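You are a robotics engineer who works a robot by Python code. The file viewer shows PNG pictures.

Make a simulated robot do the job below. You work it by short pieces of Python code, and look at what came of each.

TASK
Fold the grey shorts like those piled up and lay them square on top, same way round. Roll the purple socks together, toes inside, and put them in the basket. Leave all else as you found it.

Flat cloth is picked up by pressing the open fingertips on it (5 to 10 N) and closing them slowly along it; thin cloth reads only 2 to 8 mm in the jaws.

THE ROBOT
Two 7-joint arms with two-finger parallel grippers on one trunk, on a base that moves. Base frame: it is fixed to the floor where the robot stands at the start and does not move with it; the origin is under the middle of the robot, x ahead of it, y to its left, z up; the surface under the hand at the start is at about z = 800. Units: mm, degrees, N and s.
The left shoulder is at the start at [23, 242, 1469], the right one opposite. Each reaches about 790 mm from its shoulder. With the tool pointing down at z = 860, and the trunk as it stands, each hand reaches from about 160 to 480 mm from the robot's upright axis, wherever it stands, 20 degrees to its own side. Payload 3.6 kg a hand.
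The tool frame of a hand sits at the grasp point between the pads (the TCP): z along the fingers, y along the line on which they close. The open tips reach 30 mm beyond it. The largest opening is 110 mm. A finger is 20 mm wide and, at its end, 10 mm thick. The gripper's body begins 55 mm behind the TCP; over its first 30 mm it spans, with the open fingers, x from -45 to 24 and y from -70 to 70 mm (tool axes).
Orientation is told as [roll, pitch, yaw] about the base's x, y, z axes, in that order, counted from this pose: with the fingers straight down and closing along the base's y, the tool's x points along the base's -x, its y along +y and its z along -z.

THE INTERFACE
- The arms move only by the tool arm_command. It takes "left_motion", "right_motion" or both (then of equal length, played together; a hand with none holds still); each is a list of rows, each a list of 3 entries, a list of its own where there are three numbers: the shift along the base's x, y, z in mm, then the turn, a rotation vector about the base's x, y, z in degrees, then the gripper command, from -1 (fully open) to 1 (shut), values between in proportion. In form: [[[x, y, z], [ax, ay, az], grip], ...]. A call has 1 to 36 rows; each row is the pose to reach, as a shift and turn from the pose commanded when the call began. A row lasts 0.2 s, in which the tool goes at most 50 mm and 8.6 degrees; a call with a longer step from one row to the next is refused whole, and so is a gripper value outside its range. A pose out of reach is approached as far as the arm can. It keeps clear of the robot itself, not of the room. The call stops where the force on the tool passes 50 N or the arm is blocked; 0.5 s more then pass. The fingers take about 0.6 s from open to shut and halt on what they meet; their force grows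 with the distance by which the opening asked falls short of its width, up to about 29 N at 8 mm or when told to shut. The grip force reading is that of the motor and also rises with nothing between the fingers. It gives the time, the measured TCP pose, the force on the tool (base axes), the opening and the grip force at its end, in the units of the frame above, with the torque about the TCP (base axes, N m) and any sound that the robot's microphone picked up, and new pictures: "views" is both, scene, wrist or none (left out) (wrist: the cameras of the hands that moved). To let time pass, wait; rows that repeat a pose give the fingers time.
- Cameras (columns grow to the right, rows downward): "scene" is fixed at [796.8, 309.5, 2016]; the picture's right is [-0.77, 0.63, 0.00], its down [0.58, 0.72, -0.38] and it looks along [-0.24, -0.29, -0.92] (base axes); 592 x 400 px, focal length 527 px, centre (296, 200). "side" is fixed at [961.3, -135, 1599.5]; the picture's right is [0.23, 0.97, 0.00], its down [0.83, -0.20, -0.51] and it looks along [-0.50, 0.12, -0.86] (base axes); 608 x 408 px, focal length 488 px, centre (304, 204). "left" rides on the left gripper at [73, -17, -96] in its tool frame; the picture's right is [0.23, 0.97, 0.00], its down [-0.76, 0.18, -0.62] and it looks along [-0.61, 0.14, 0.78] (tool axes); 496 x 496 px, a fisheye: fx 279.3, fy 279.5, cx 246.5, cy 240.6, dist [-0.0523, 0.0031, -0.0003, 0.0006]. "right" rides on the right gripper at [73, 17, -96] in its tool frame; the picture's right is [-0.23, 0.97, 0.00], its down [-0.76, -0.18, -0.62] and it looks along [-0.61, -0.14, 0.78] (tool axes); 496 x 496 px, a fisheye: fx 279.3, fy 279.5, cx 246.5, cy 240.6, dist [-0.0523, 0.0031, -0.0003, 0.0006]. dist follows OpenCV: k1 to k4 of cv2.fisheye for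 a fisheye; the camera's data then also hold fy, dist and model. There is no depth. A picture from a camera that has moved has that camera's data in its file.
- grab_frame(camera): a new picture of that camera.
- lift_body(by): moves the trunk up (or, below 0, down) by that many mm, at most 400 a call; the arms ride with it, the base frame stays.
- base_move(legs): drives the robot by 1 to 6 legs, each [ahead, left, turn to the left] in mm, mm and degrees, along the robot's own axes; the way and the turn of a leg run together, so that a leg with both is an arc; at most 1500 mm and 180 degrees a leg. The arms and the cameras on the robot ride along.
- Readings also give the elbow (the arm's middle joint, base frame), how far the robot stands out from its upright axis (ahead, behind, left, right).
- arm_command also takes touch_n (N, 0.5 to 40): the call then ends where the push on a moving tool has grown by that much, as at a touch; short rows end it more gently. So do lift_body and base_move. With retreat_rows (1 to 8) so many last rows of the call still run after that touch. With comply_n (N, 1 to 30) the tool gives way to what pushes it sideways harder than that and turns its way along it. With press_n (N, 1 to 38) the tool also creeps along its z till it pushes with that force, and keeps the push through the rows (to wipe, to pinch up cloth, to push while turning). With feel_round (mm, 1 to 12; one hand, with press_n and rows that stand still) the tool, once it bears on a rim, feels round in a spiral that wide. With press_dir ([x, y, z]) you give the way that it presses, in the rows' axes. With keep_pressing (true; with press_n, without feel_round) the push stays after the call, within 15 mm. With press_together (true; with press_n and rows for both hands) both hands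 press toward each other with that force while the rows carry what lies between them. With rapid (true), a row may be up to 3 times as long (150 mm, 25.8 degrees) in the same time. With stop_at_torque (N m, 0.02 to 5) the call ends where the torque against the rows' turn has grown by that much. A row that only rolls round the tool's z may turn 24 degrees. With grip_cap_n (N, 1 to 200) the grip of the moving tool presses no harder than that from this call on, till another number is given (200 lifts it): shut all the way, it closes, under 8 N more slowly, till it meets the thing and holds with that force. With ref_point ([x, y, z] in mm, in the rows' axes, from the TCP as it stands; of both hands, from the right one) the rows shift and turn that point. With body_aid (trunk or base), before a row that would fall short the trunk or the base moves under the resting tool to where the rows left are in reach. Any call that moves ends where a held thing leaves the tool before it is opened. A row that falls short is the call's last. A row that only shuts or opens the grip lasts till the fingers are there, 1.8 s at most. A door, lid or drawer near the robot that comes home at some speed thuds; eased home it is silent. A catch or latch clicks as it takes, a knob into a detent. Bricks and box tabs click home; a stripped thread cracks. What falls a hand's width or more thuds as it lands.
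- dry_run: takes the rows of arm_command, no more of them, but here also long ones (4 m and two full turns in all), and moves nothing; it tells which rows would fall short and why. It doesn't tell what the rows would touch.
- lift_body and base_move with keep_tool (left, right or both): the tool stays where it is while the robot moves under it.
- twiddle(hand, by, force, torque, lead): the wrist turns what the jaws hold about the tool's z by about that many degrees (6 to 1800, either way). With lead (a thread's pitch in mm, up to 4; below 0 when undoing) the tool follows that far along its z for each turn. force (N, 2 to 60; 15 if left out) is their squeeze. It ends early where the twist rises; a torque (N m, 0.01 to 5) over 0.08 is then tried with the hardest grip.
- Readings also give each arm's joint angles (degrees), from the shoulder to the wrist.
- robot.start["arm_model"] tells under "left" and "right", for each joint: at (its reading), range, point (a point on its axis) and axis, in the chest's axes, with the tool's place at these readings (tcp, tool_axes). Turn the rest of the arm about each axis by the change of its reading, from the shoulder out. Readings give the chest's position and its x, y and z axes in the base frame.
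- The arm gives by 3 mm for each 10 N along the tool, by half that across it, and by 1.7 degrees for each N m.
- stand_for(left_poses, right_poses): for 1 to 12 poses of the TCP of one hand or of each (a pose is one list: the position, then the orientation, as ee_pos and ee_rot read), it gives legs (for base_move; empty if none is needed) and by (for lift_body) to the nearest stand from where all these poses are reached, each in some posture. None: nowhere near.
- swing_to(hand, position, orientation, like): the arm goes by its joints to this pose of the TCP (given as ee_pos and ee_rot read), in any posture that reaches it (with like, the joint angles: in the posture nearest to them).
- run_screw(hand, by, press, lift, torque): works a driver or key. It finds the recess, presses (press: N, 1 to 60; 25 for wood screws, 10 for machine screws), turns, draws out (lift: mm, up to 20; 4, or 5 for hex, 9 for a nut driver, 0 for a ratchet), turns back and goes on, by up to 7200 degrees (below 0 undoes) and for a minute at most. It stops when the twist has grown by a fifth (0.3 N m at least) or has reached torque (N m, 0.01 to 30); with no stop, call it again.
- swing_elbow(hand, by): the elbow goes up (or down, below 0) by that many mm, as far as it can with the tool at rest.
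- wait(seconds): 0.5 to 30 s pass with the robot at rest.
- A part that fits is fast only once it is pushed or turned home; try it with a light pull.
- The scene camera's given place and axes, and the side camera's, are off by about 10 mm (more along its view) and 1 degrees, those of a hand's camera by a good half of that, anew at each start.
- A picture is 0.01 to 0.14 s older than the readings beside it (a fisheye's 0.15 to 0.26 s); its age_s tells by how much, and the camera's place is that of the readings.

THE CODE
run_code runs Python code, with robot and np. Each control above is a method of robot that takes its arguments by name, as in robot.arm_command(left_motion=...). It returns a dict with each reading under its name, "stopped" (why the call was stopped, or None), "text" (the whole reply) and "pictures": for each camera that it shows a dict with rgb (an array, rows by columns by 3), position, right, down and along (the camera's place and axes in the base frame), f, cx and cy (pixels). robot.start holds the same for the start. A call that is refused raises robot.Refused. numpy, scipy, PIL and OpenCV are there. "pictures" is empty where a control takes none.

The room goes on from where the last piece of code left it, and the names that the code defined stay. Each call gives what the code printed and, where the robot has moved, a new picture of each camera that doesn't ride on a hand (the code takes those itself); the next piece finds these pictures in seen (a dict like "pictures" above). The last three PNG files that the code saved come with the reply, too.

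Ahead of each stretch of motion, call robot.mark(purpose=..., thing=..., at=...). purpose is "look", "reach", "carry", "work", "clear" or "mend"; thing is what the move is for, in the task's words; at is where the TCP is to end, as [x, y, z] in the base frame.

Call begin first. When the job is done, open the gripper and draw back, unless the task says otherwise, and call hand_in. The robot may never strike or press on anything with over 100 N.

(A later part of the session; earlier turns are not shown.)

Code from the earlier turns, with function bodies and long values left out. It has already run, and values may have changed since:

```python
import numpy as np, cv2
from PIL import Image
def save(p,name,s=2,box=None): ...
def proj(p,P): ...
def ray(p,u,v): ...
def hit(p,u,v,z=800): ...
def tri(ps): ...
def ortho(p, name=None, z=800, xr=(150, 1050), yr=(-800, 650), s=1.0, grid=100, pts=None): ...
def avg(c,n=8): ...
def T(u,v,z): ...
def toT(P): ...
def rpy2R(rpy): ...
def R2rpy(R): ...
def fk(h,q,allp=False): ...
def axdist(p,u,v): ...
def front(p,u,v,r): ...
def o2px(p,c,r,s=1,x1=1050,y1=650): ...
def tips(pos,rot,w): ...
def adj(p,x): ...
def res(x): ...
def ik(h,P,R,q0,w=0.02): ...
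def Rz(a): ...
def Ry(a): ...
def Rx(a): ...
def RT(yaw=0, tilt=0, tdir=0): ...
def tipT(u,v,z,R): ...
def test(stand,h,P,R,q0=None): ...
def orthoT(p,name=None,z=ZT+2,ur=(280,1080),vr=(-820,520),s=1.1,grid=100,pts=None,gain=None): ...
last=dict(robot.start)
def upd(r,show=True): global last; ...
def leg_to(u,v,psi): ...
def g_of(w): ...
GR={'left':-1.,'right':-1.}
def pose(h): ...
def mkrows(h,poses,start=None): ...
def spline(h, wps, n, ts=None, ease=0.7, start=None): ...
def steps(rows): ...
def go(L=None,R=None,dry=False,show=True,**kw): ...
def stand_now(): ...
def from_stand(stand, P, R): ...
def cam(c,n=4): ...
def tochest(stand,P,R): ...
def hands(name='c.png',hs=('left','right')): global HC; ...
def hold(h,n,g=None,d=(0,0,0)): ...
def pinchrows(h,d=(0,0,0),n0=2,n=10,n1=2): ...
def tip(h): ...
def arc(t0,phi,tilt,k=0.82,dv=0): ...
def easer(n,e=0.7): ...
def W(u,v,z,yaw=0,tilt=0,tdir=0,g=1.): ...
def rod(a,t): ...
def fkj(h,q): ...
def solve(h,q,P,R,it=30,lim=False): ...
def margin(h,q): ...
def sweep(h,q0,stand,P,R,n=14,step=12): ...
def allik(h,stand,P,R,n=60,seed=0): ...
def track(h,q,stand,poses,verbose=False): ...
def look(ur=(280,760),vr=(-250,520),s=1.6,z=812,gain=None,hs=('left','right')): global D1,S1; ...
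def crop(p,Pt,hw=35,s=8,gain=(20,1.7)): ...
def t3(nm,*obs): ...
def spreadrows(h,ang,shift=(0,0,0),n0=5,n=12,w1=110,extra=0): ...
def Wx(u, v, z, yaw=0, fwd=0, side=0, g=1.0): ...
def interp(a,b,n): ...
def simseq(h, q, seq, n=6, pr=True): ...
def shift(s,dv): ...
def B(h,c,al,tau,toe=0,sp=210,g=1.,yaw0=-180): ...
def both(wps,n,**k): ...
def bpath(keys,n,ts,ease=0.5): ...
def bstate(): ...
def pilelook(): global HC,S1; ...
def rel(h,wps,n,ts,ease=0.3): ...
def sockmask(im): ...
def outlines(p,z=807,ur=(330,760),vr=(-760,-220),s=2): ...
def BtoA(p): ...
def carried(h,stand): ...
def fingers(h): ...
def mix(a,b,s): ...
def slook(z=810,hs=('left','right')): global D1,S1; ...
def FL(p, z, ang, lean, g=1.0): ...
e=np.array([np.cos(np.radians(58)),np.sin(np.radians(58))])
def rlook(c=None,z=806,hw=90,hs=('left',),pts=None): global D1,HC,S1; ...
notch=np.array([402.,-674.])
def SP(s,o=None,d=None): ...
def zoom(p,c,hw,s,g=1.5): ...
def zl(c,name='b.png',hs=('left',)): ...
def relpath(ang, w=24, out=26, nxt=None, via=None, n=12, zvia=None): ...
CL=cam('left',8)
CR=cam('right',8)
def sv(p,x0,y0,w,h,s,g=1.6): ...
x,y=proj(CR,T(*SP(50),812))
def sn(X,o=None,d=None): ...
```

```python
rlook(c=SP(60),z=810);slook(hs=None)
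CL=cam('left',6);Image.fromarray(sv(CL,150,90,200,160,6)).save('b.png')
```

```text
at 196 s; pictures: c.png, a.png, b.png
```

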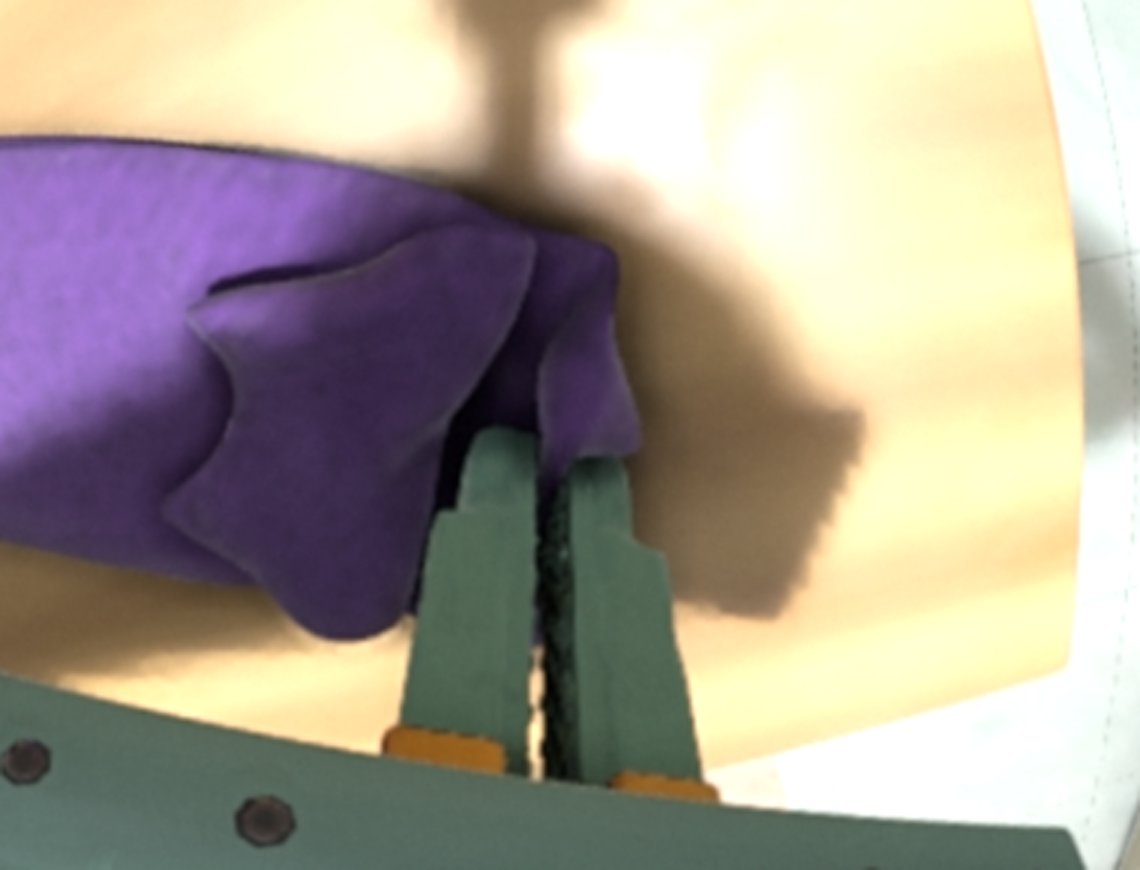

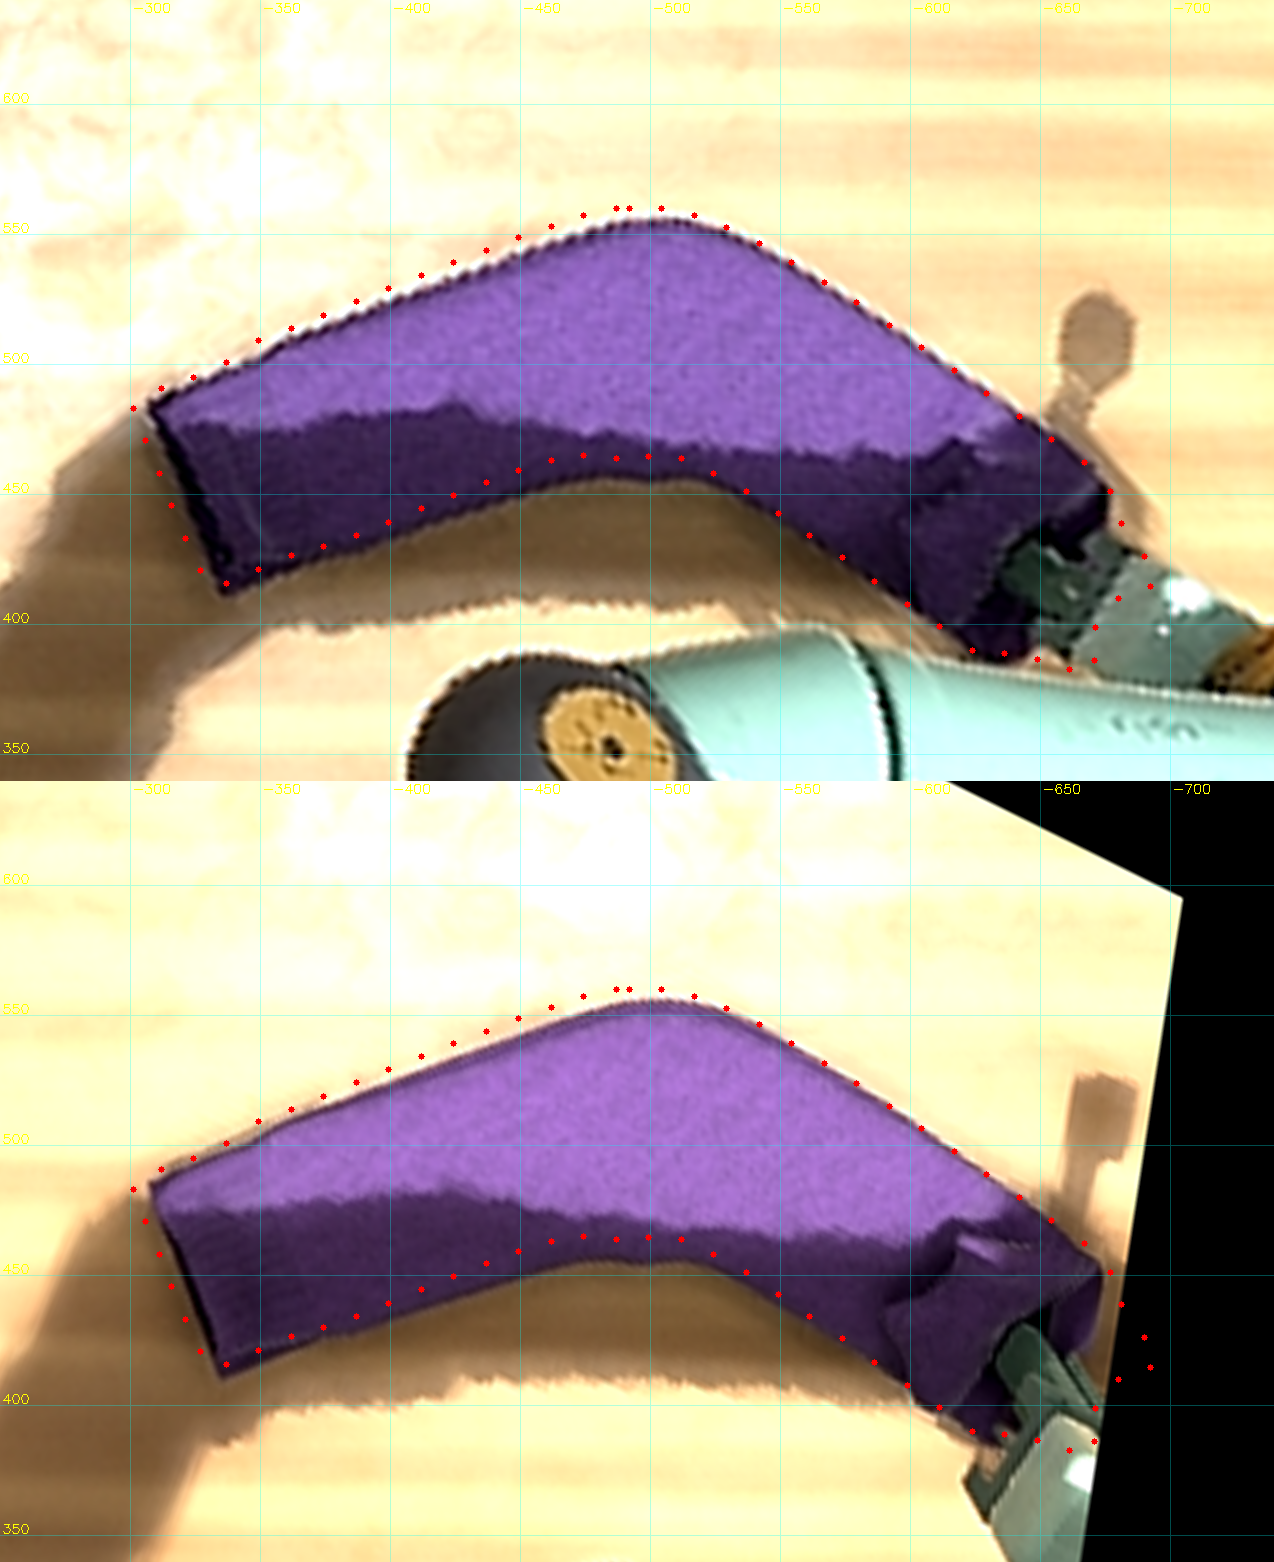

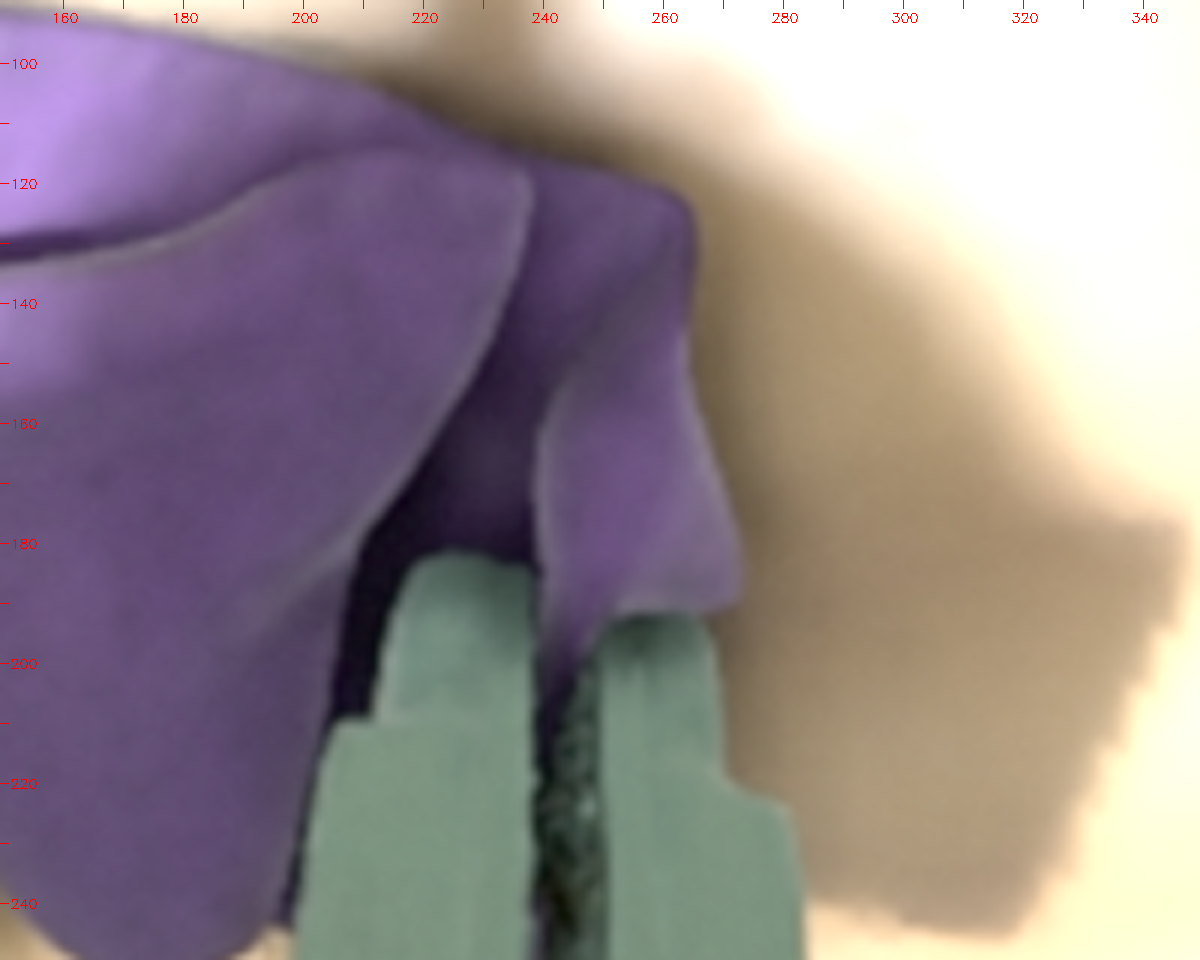

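```python
print(last['t'],sn(tip('left')),last['left_grip_width'],GR)
def RF(s,z,w,lean=0,ang=58,o=None,n_=0):
    # pose with the rear finger's inner tip corner at (s,z), opening w
    o=notch if o is None else o;d=np.array([np.cos(np.radians(ang)),np.sin(np.radians(ang))]);a=np.radians(lean)
    return FL(o+d*(s+w/2*np.cos(a))+n_*np.array([d[1],-d[0]]),z-w/2*np.sin(a),ang,lean,g_of(w))
L=[FL(SP(s),z,58,l) for s,z,l in[(25.5,809,-1),(28,818,0),(35,827,1),(45,832,2),(56,833,2),(62,832,2)]]
L+=[RF(s,z,w,l) for s,z,w,l in[(63,831,10,1),(68,829,18,0),(74,826,25,-2),(78,822,30,-3),(80,819,32,-4)]]
go(L,dry=True)
robot.mark(purpose='mend',thing='purple socks',at=[float(x) for x in L[-1][0]])
go(L)
zl((*SP(70),815),hs=('left','right'))
```

```text
196.0 [ 25.  -0. 803.] 3.8 {'left': 1.0, 'right': np.float64(-0.1272727272727272)}
{'left_motion': (np.float64(11.7), np.float64(2.0))} every row is in reach
t 198.8 stopped: None
  left T [ 452.8 -592.5  846.8] rot [-4.2, -0.1, 161.3] F [0.2, -0.3, 0.5] w 33.0 gf 0.0 q [56, 13, -76, 94, 92, -123, -75] elb [ 444. -315. 1027.]
  right T [ 334.6 -880.3  914.8] rot [-0.3, -0.1, 146.2] F [-0.1, -0.2, 0.1] w 62.4 gf 0.0 q [97, 61, -114, 119, 102, -82, -70] elb [  111. -1032.  1212.]
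  base [  62. -476.] -20.3 chest z 1224.9
  NOTE ["left joints allow a turn about the tool's z of: [90.0, -240.0]"]
at 199 s; pictures: scene, side, b.png
```

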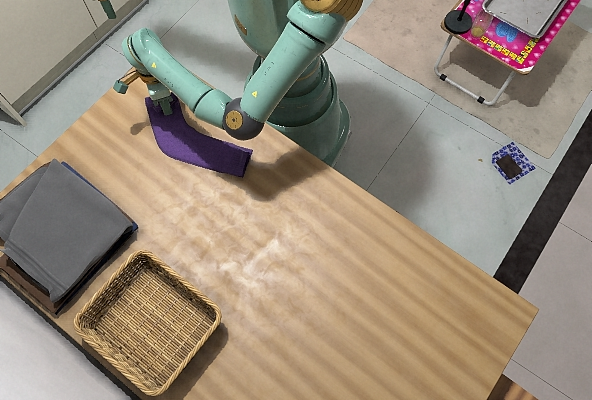

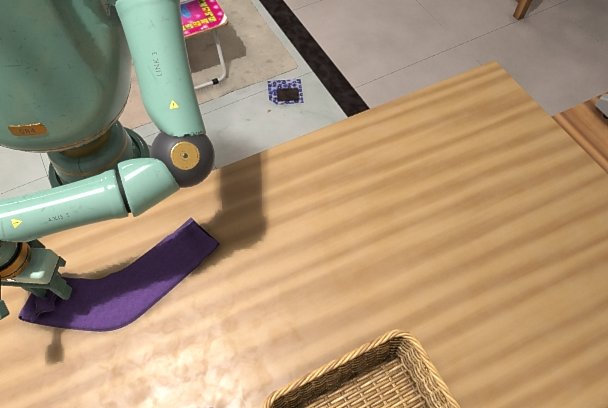

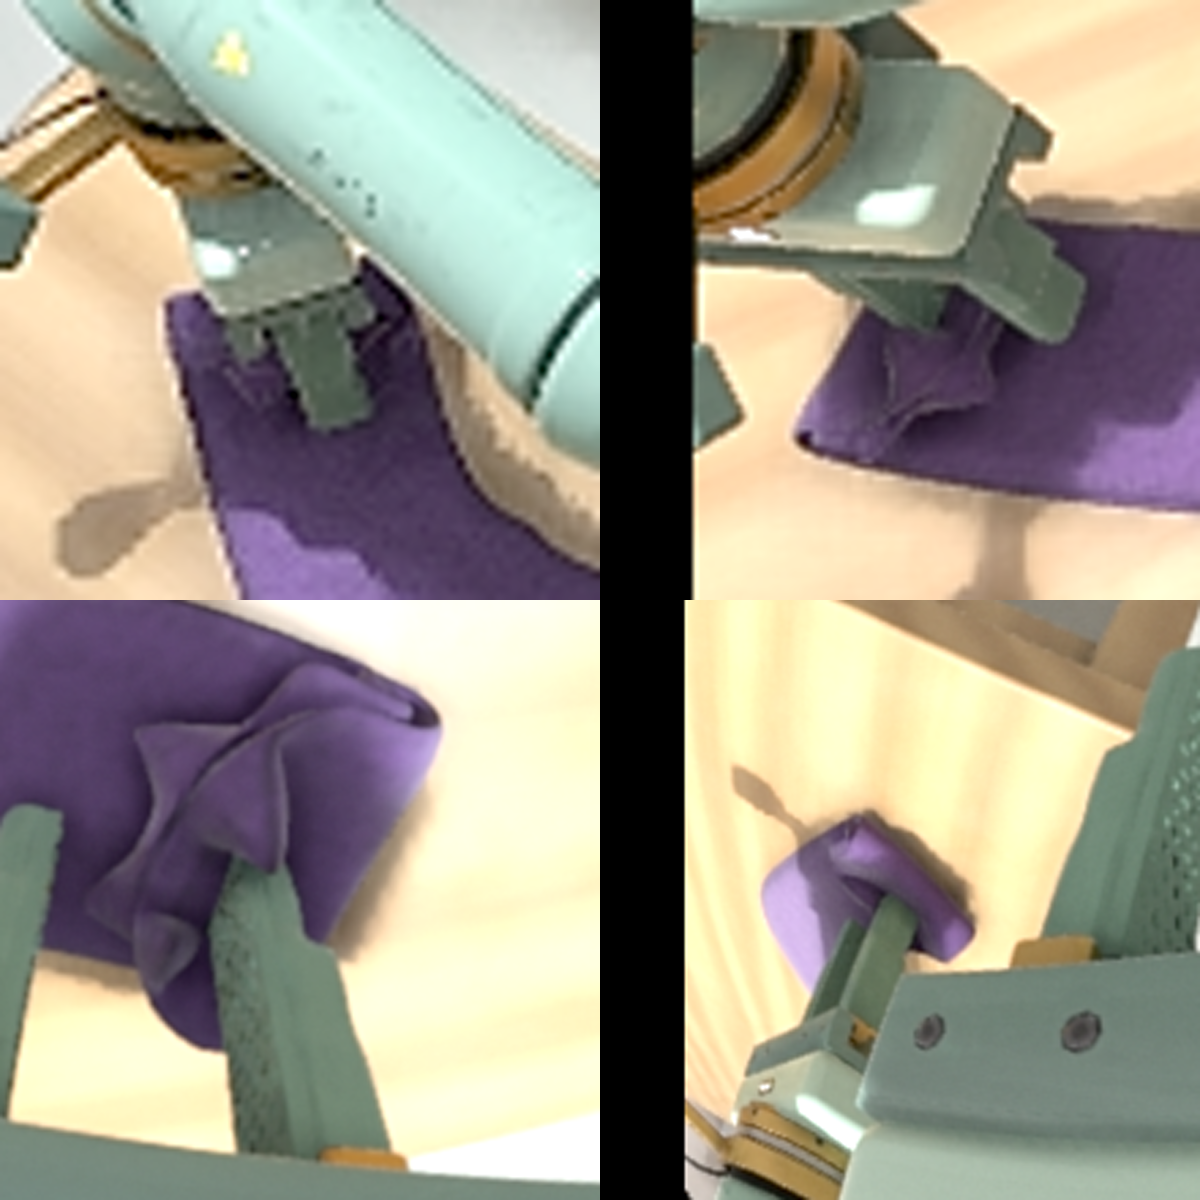

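```python
robot.mark(purpose='work',thing='purple socks',at=[float(x) for x in pose('left')[0]-np.array([0,0,8])])
go(hold('left',6),press_n=6,press_dir=[0,0,-1])
print(sn(tip('left')))
CL=cam('left',6);CR=cam('right',6);CD=cam('side',6);CS=cam('scene',6)
Image.fromarray(sv(CL,190,90,200,160,6)).save('b.png')
x,y=proj(CR,T(*SP(60),812));Image.fromarray(sv(CR,int(x)-60,int(y)-50,120,100,9)).save('a.png')
```

```text
t 200.3 stopped: None
  left T [ 452.5 -592.9  841.5] rot [-4.1, 0.0, 161.2] F [0.0, -0.2, 5.2] w 32.6 gf 0.0 q [56, 13, -76, 94, 91, -122, -76] elb [ 442. -315. 1025.]
  right T [ 334.4 -880.4  914.9] rot [-0.3, -0.1, 146.2] F [-0.2, -0.2, 0.0] w 62.4 gf 0.0 q [97, 61, -114, 119, 102, -82, -70] elb [  111. -1032.  1212.]
  base [  62. -476.] -20.3 chest z 1224.9
  NOTE ["left joints allow a turn about the tool's z of: [90.0, -250.0]"]
[ 98.  -0. 812.]
at 200 s; pictures: scene, side, b.png, a.png
```

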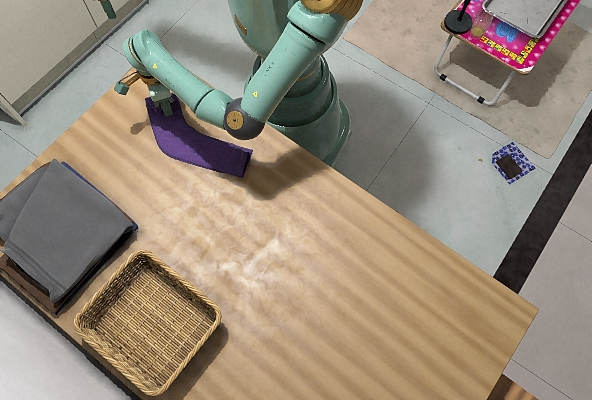

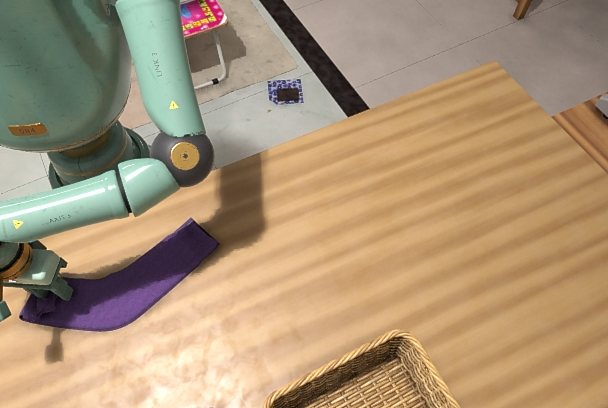

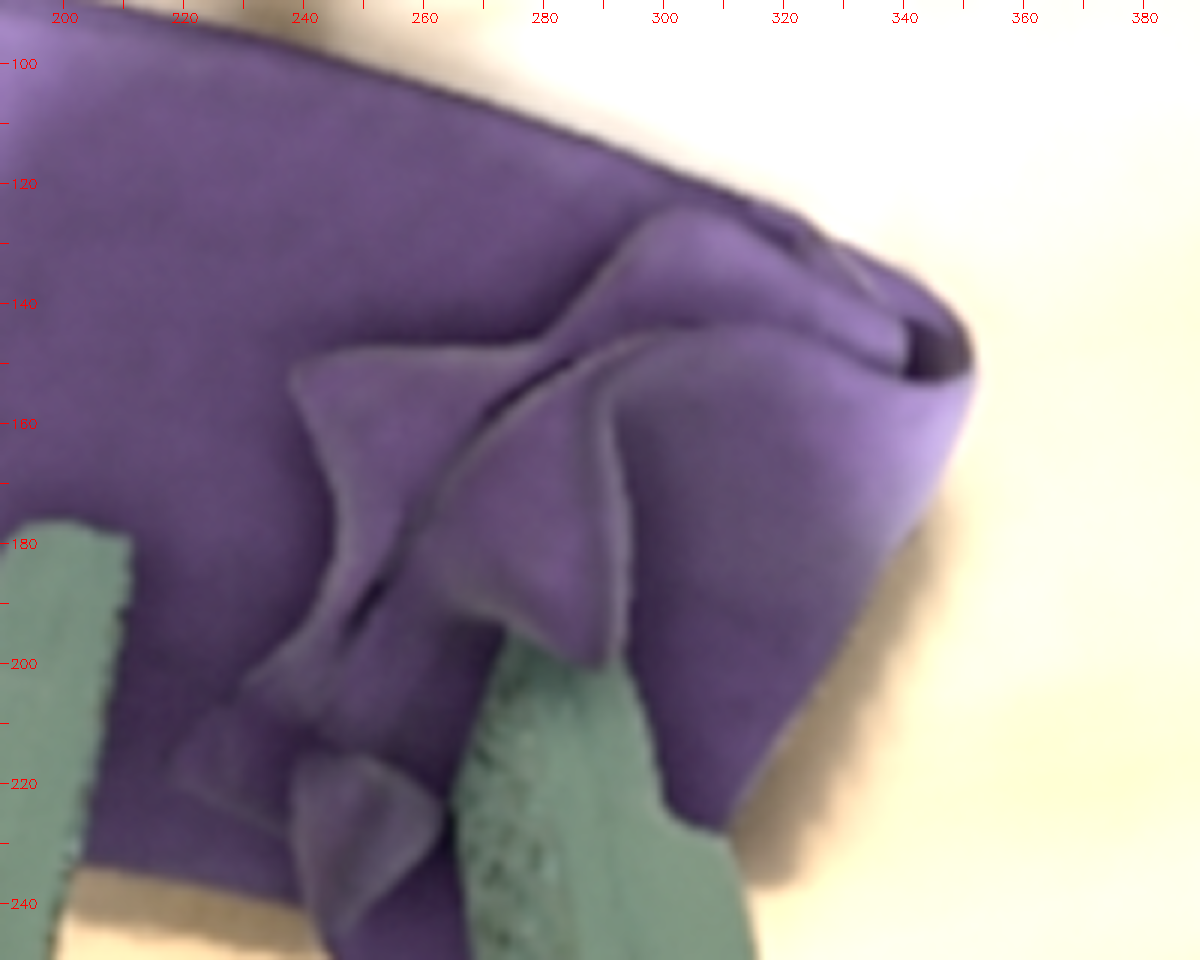

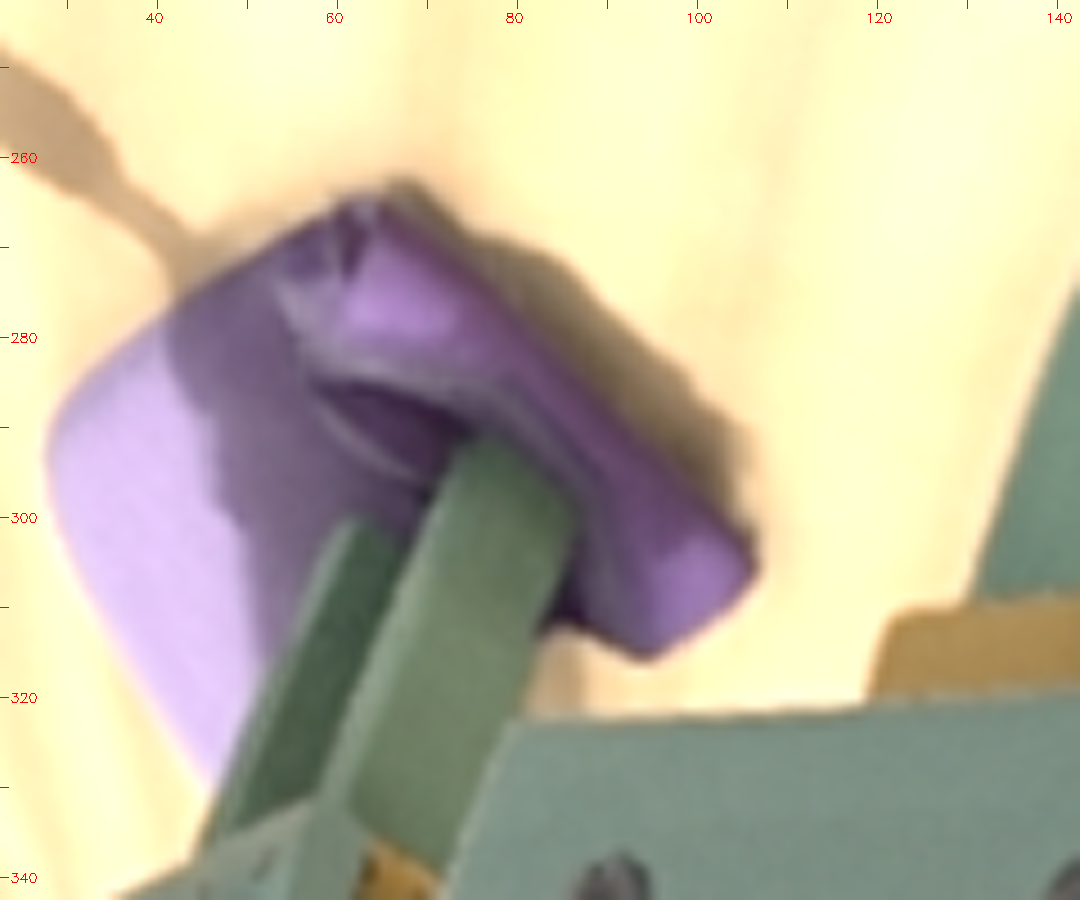

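```python
print(sn(t3('nose far',(CL,351,150),(CR,65,265))))
print([sn(toT(hit(CL,*a,810))) for a in[(351,152),(335,185),(312,222)]],[sn(toT(hit(CR,*a,806))) for a in[(68,267),(85,284),(106,304)]])
robot.mark(purpose='reach',thing='purple socks',at=[float(x) for x in FL(SP(66),808,58,-12)[0]])
go(spline('left',[FL(SP(98),822,58,-5,GR['left']),FL(SP(94),834,58,-7,g_of(38))],5))
zl((*SP(70),815),hs=('left','right'))
```

```text
nose far [ 467. -651.  804.] [1.6 1.6]
[ 54.  43. 804.]
[array([ 56.,  42., 810.]), array([ 57.,  22., 810.]), array([ 61.,  -3., 810.])] [array([ 48.,  41., 806.]), array([ 49.,   8., 806.]), array([ 51., -34., 806.])]
t 201.6 stopped: None
  left T [ 450.2 -597.4  861.9] rot [-7.2, -0.2, 161.3] F [0.1, -0.2, 0.0] w 36.8 gf 0.1 q [60, 11, -78, 94, 97, -128, -69] elb [ 452. -329. 1041.]
  right T [ 334.5 -880.5  914.8] rot [-0.3, -0.1, 146.2] F [-0.1, -0.1, 0.1] w 62.4 gf 0.1 q [97, 61, -114, 119, 102, -82, -70] elb [  111. -1032.  1212.]
  base [  62. -476.] -20.3 chest z 1224.9
  NOTE ["left joints allow a turn about the tool's z of: [100.0, -240.0]"]
at 202 s; pictures: scene, side, b.png
```

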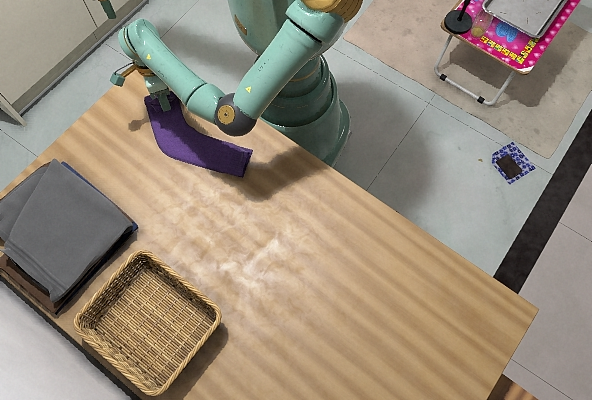

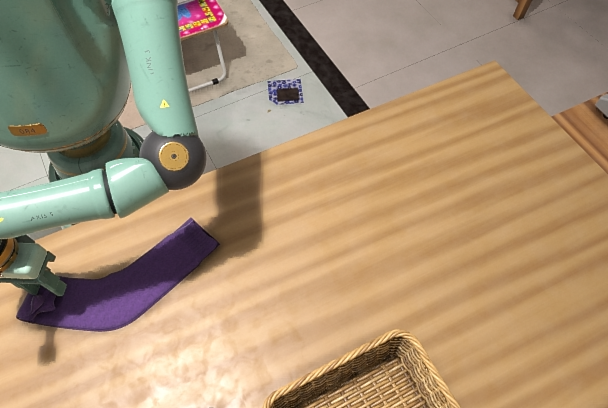

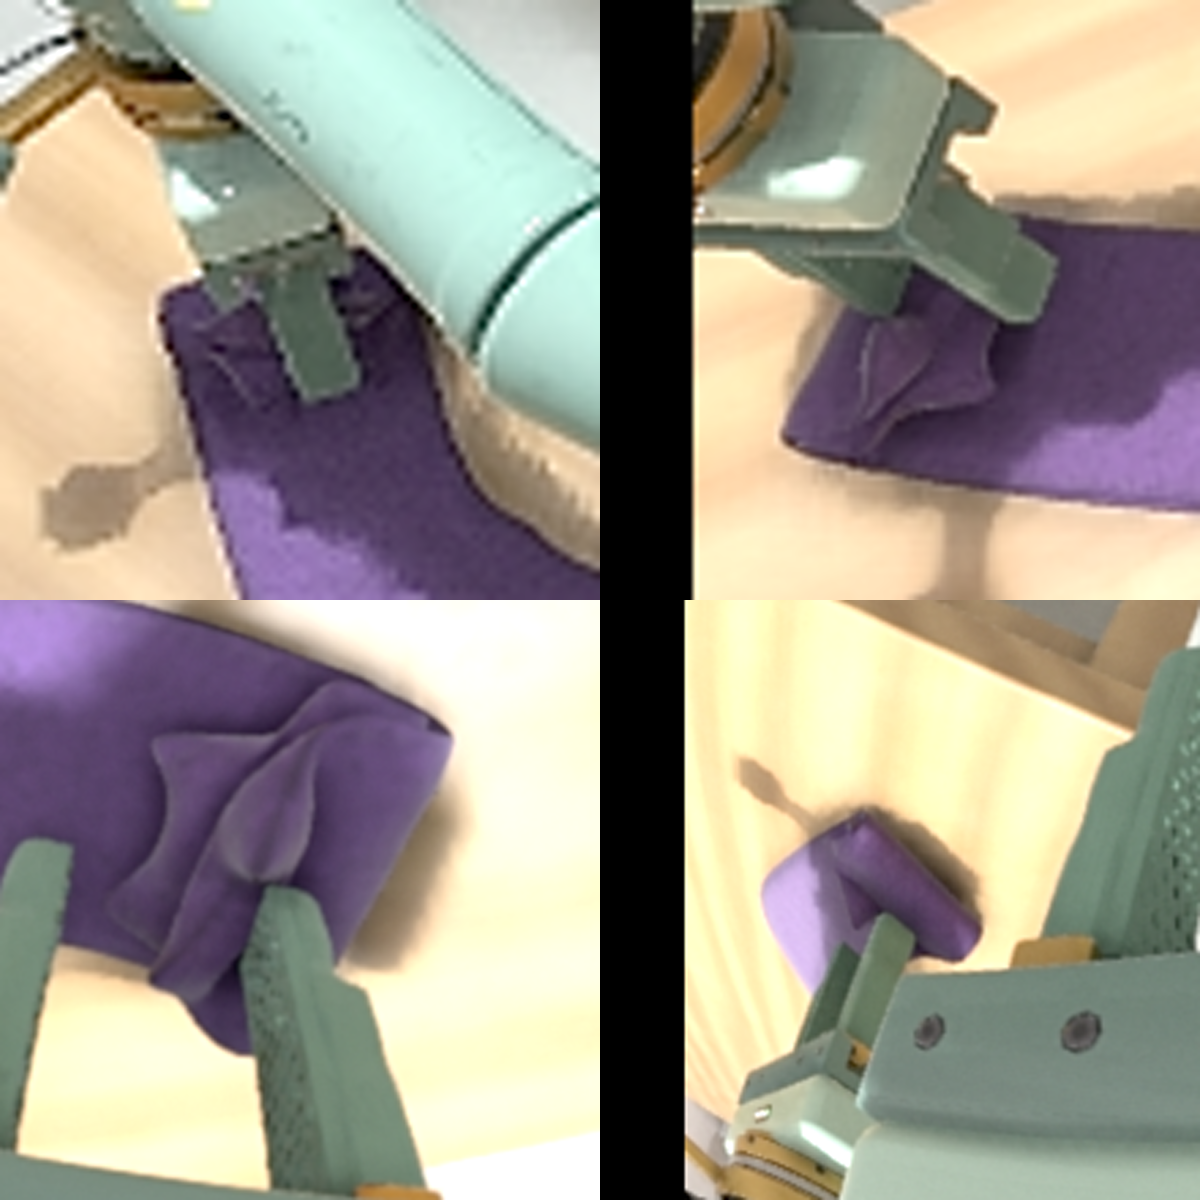

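```python
CL=cam('left',8);CR=cam('right',8);CD=cam('side',8);CS=cam('scene',8)
Image.fromarray(sv(CL,190,90,200,160,6)).save('b.png')
x,y=proj(CR,T(*SP(60),812));Image.fromarray(sv(CR,int(x)-50,int(y)-40,100,80,11)).save('a.png')
x,y=proj(CD,T(*SP(70),812));Image.fromarray(sv(CD,0,int(y)-35,90,70,12,1.4)).save('c.png')
P,R=pose('left');w=last['left_grip_width']
for sg in(-1,1):
    for xx in(-10,10):
        X=P+R@np.array([xx,sg*w/2,30]);print(sn(toT(X)),np.round(proj(CL,X)),np.round(proj(CR,X)),np.round(proj(CD,X)))
```

```text
[113. -10. 834.] [211. 211.] [ 66. 318.] [ 60. 286.]
[113.  10. 834.] [217. 178.] [ 56. 310.] [ 56. 297.]
[ 76. -10. 830.] [276. 224.] [ 78. 311.] [ 40. 285.]
[ 76.  10. 830.] [287. 193.] [ 68. 302.] [ 36. 296.]
at 202 s; pictures: b.png, a.png, c.png
```

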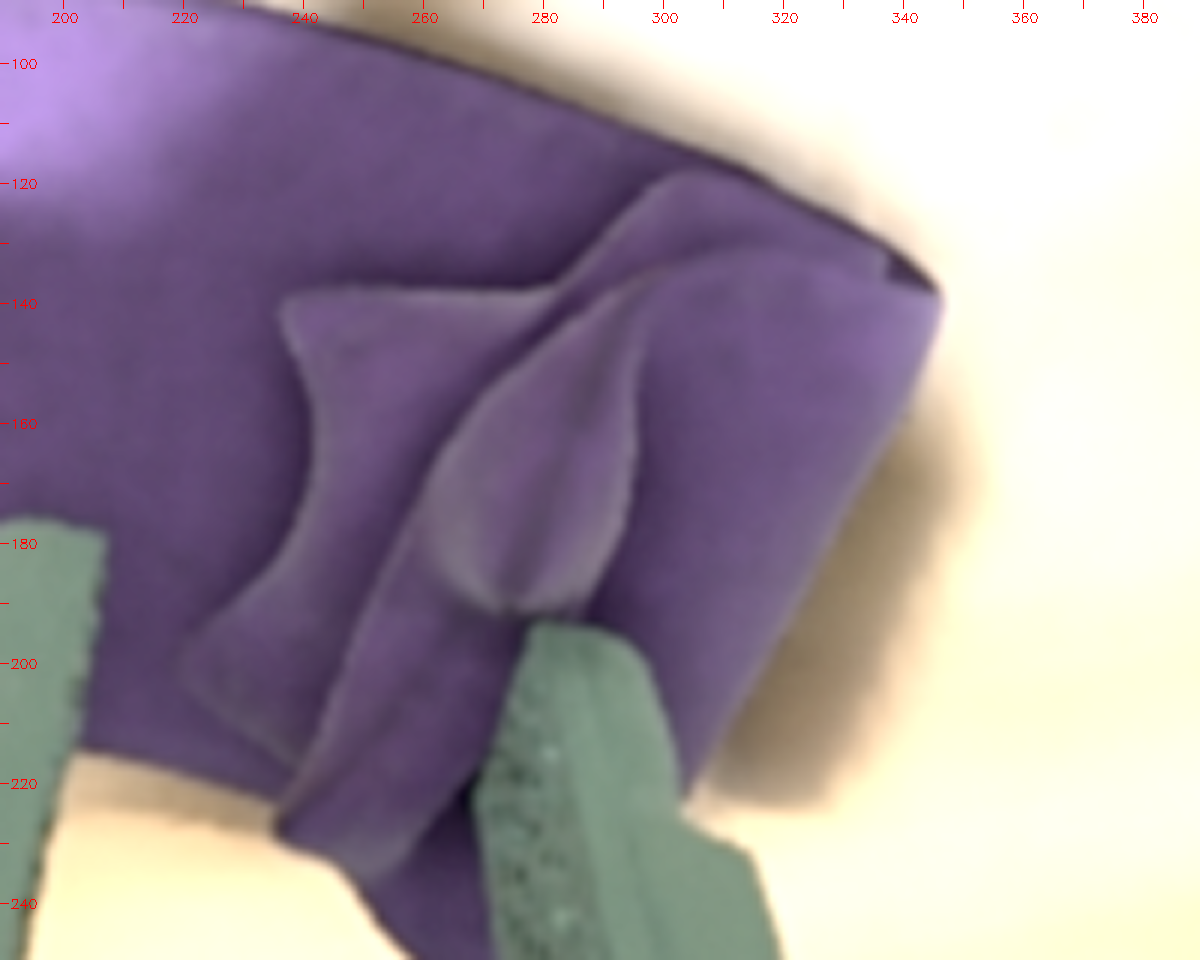

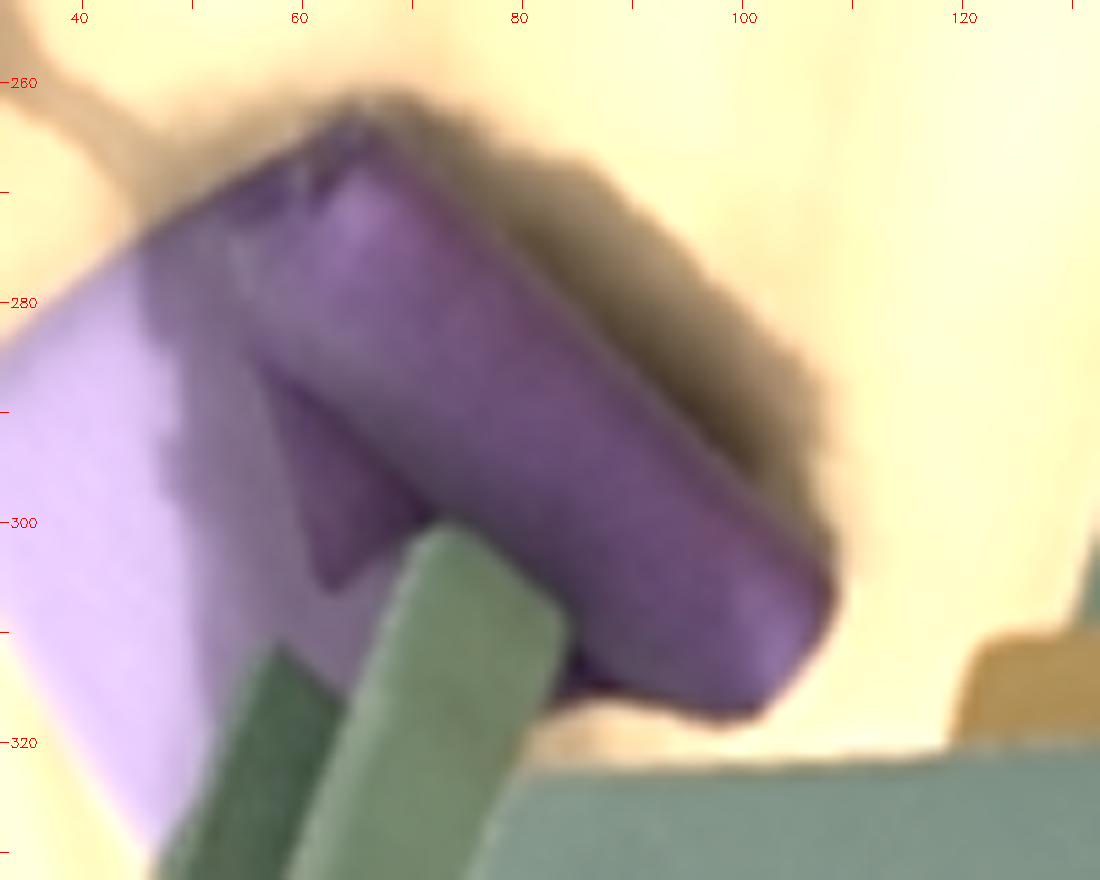

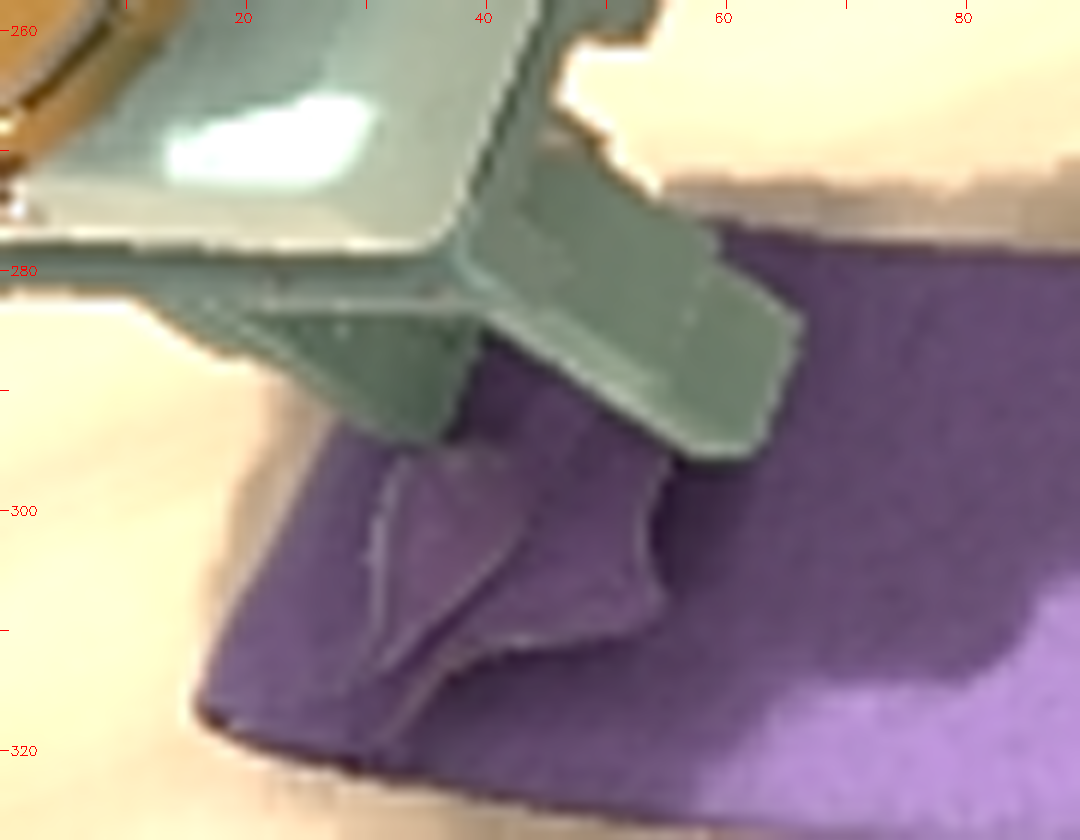

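```python
go(spline('left',[FL(SP(92),846,58,-10,g_of(44))],4))
CL=cam('left',8);CR=cam('right',8);CD=cam('side',8);CS=cam('scene',8)
Image.fromarray(sv(CL,190,90,200,160,6)).save('b.png')
x,y=proj(CR,T(*SP(60),812));Image.fromarray(sv(CR,int(x)-50,int(y)-40,100,80,11)).save('a.png')
x,y=proj(CD,T(*SP(70),812));Image.fromarray(sv(CD,0,int(y)-35,90,70,12,1.4)).save('c.png')
```

```text
t 202.7 stopped: None
  left T [ 448.4 -600.4  875.9] rot [-10.0, -0.1, 161.1] F [0.0, 0.0, -0.2] w 43.8 gf 0.0 q [63, 10, -81, 94, 102, -131, -64] elb [ 459. -340. 1055.]
  right T [ 334.5 -880.5  914.7] rot [-0.3, -0.1, 146.2] F [-0.1, -0.2, 0.2] w 62.4 gf 0.1 q [97, 61, -114, 119, 102, -82, -70] elb [  111. -1032.  1212.]
  base [  62. -476.] -20.3 chest z 1224.9
  NOTE ["left joints allow a turn about the tool's z of: [110.0, -240.0]"]
at 203 s; pictures: scene, side, b.png, a.png, c.png
```

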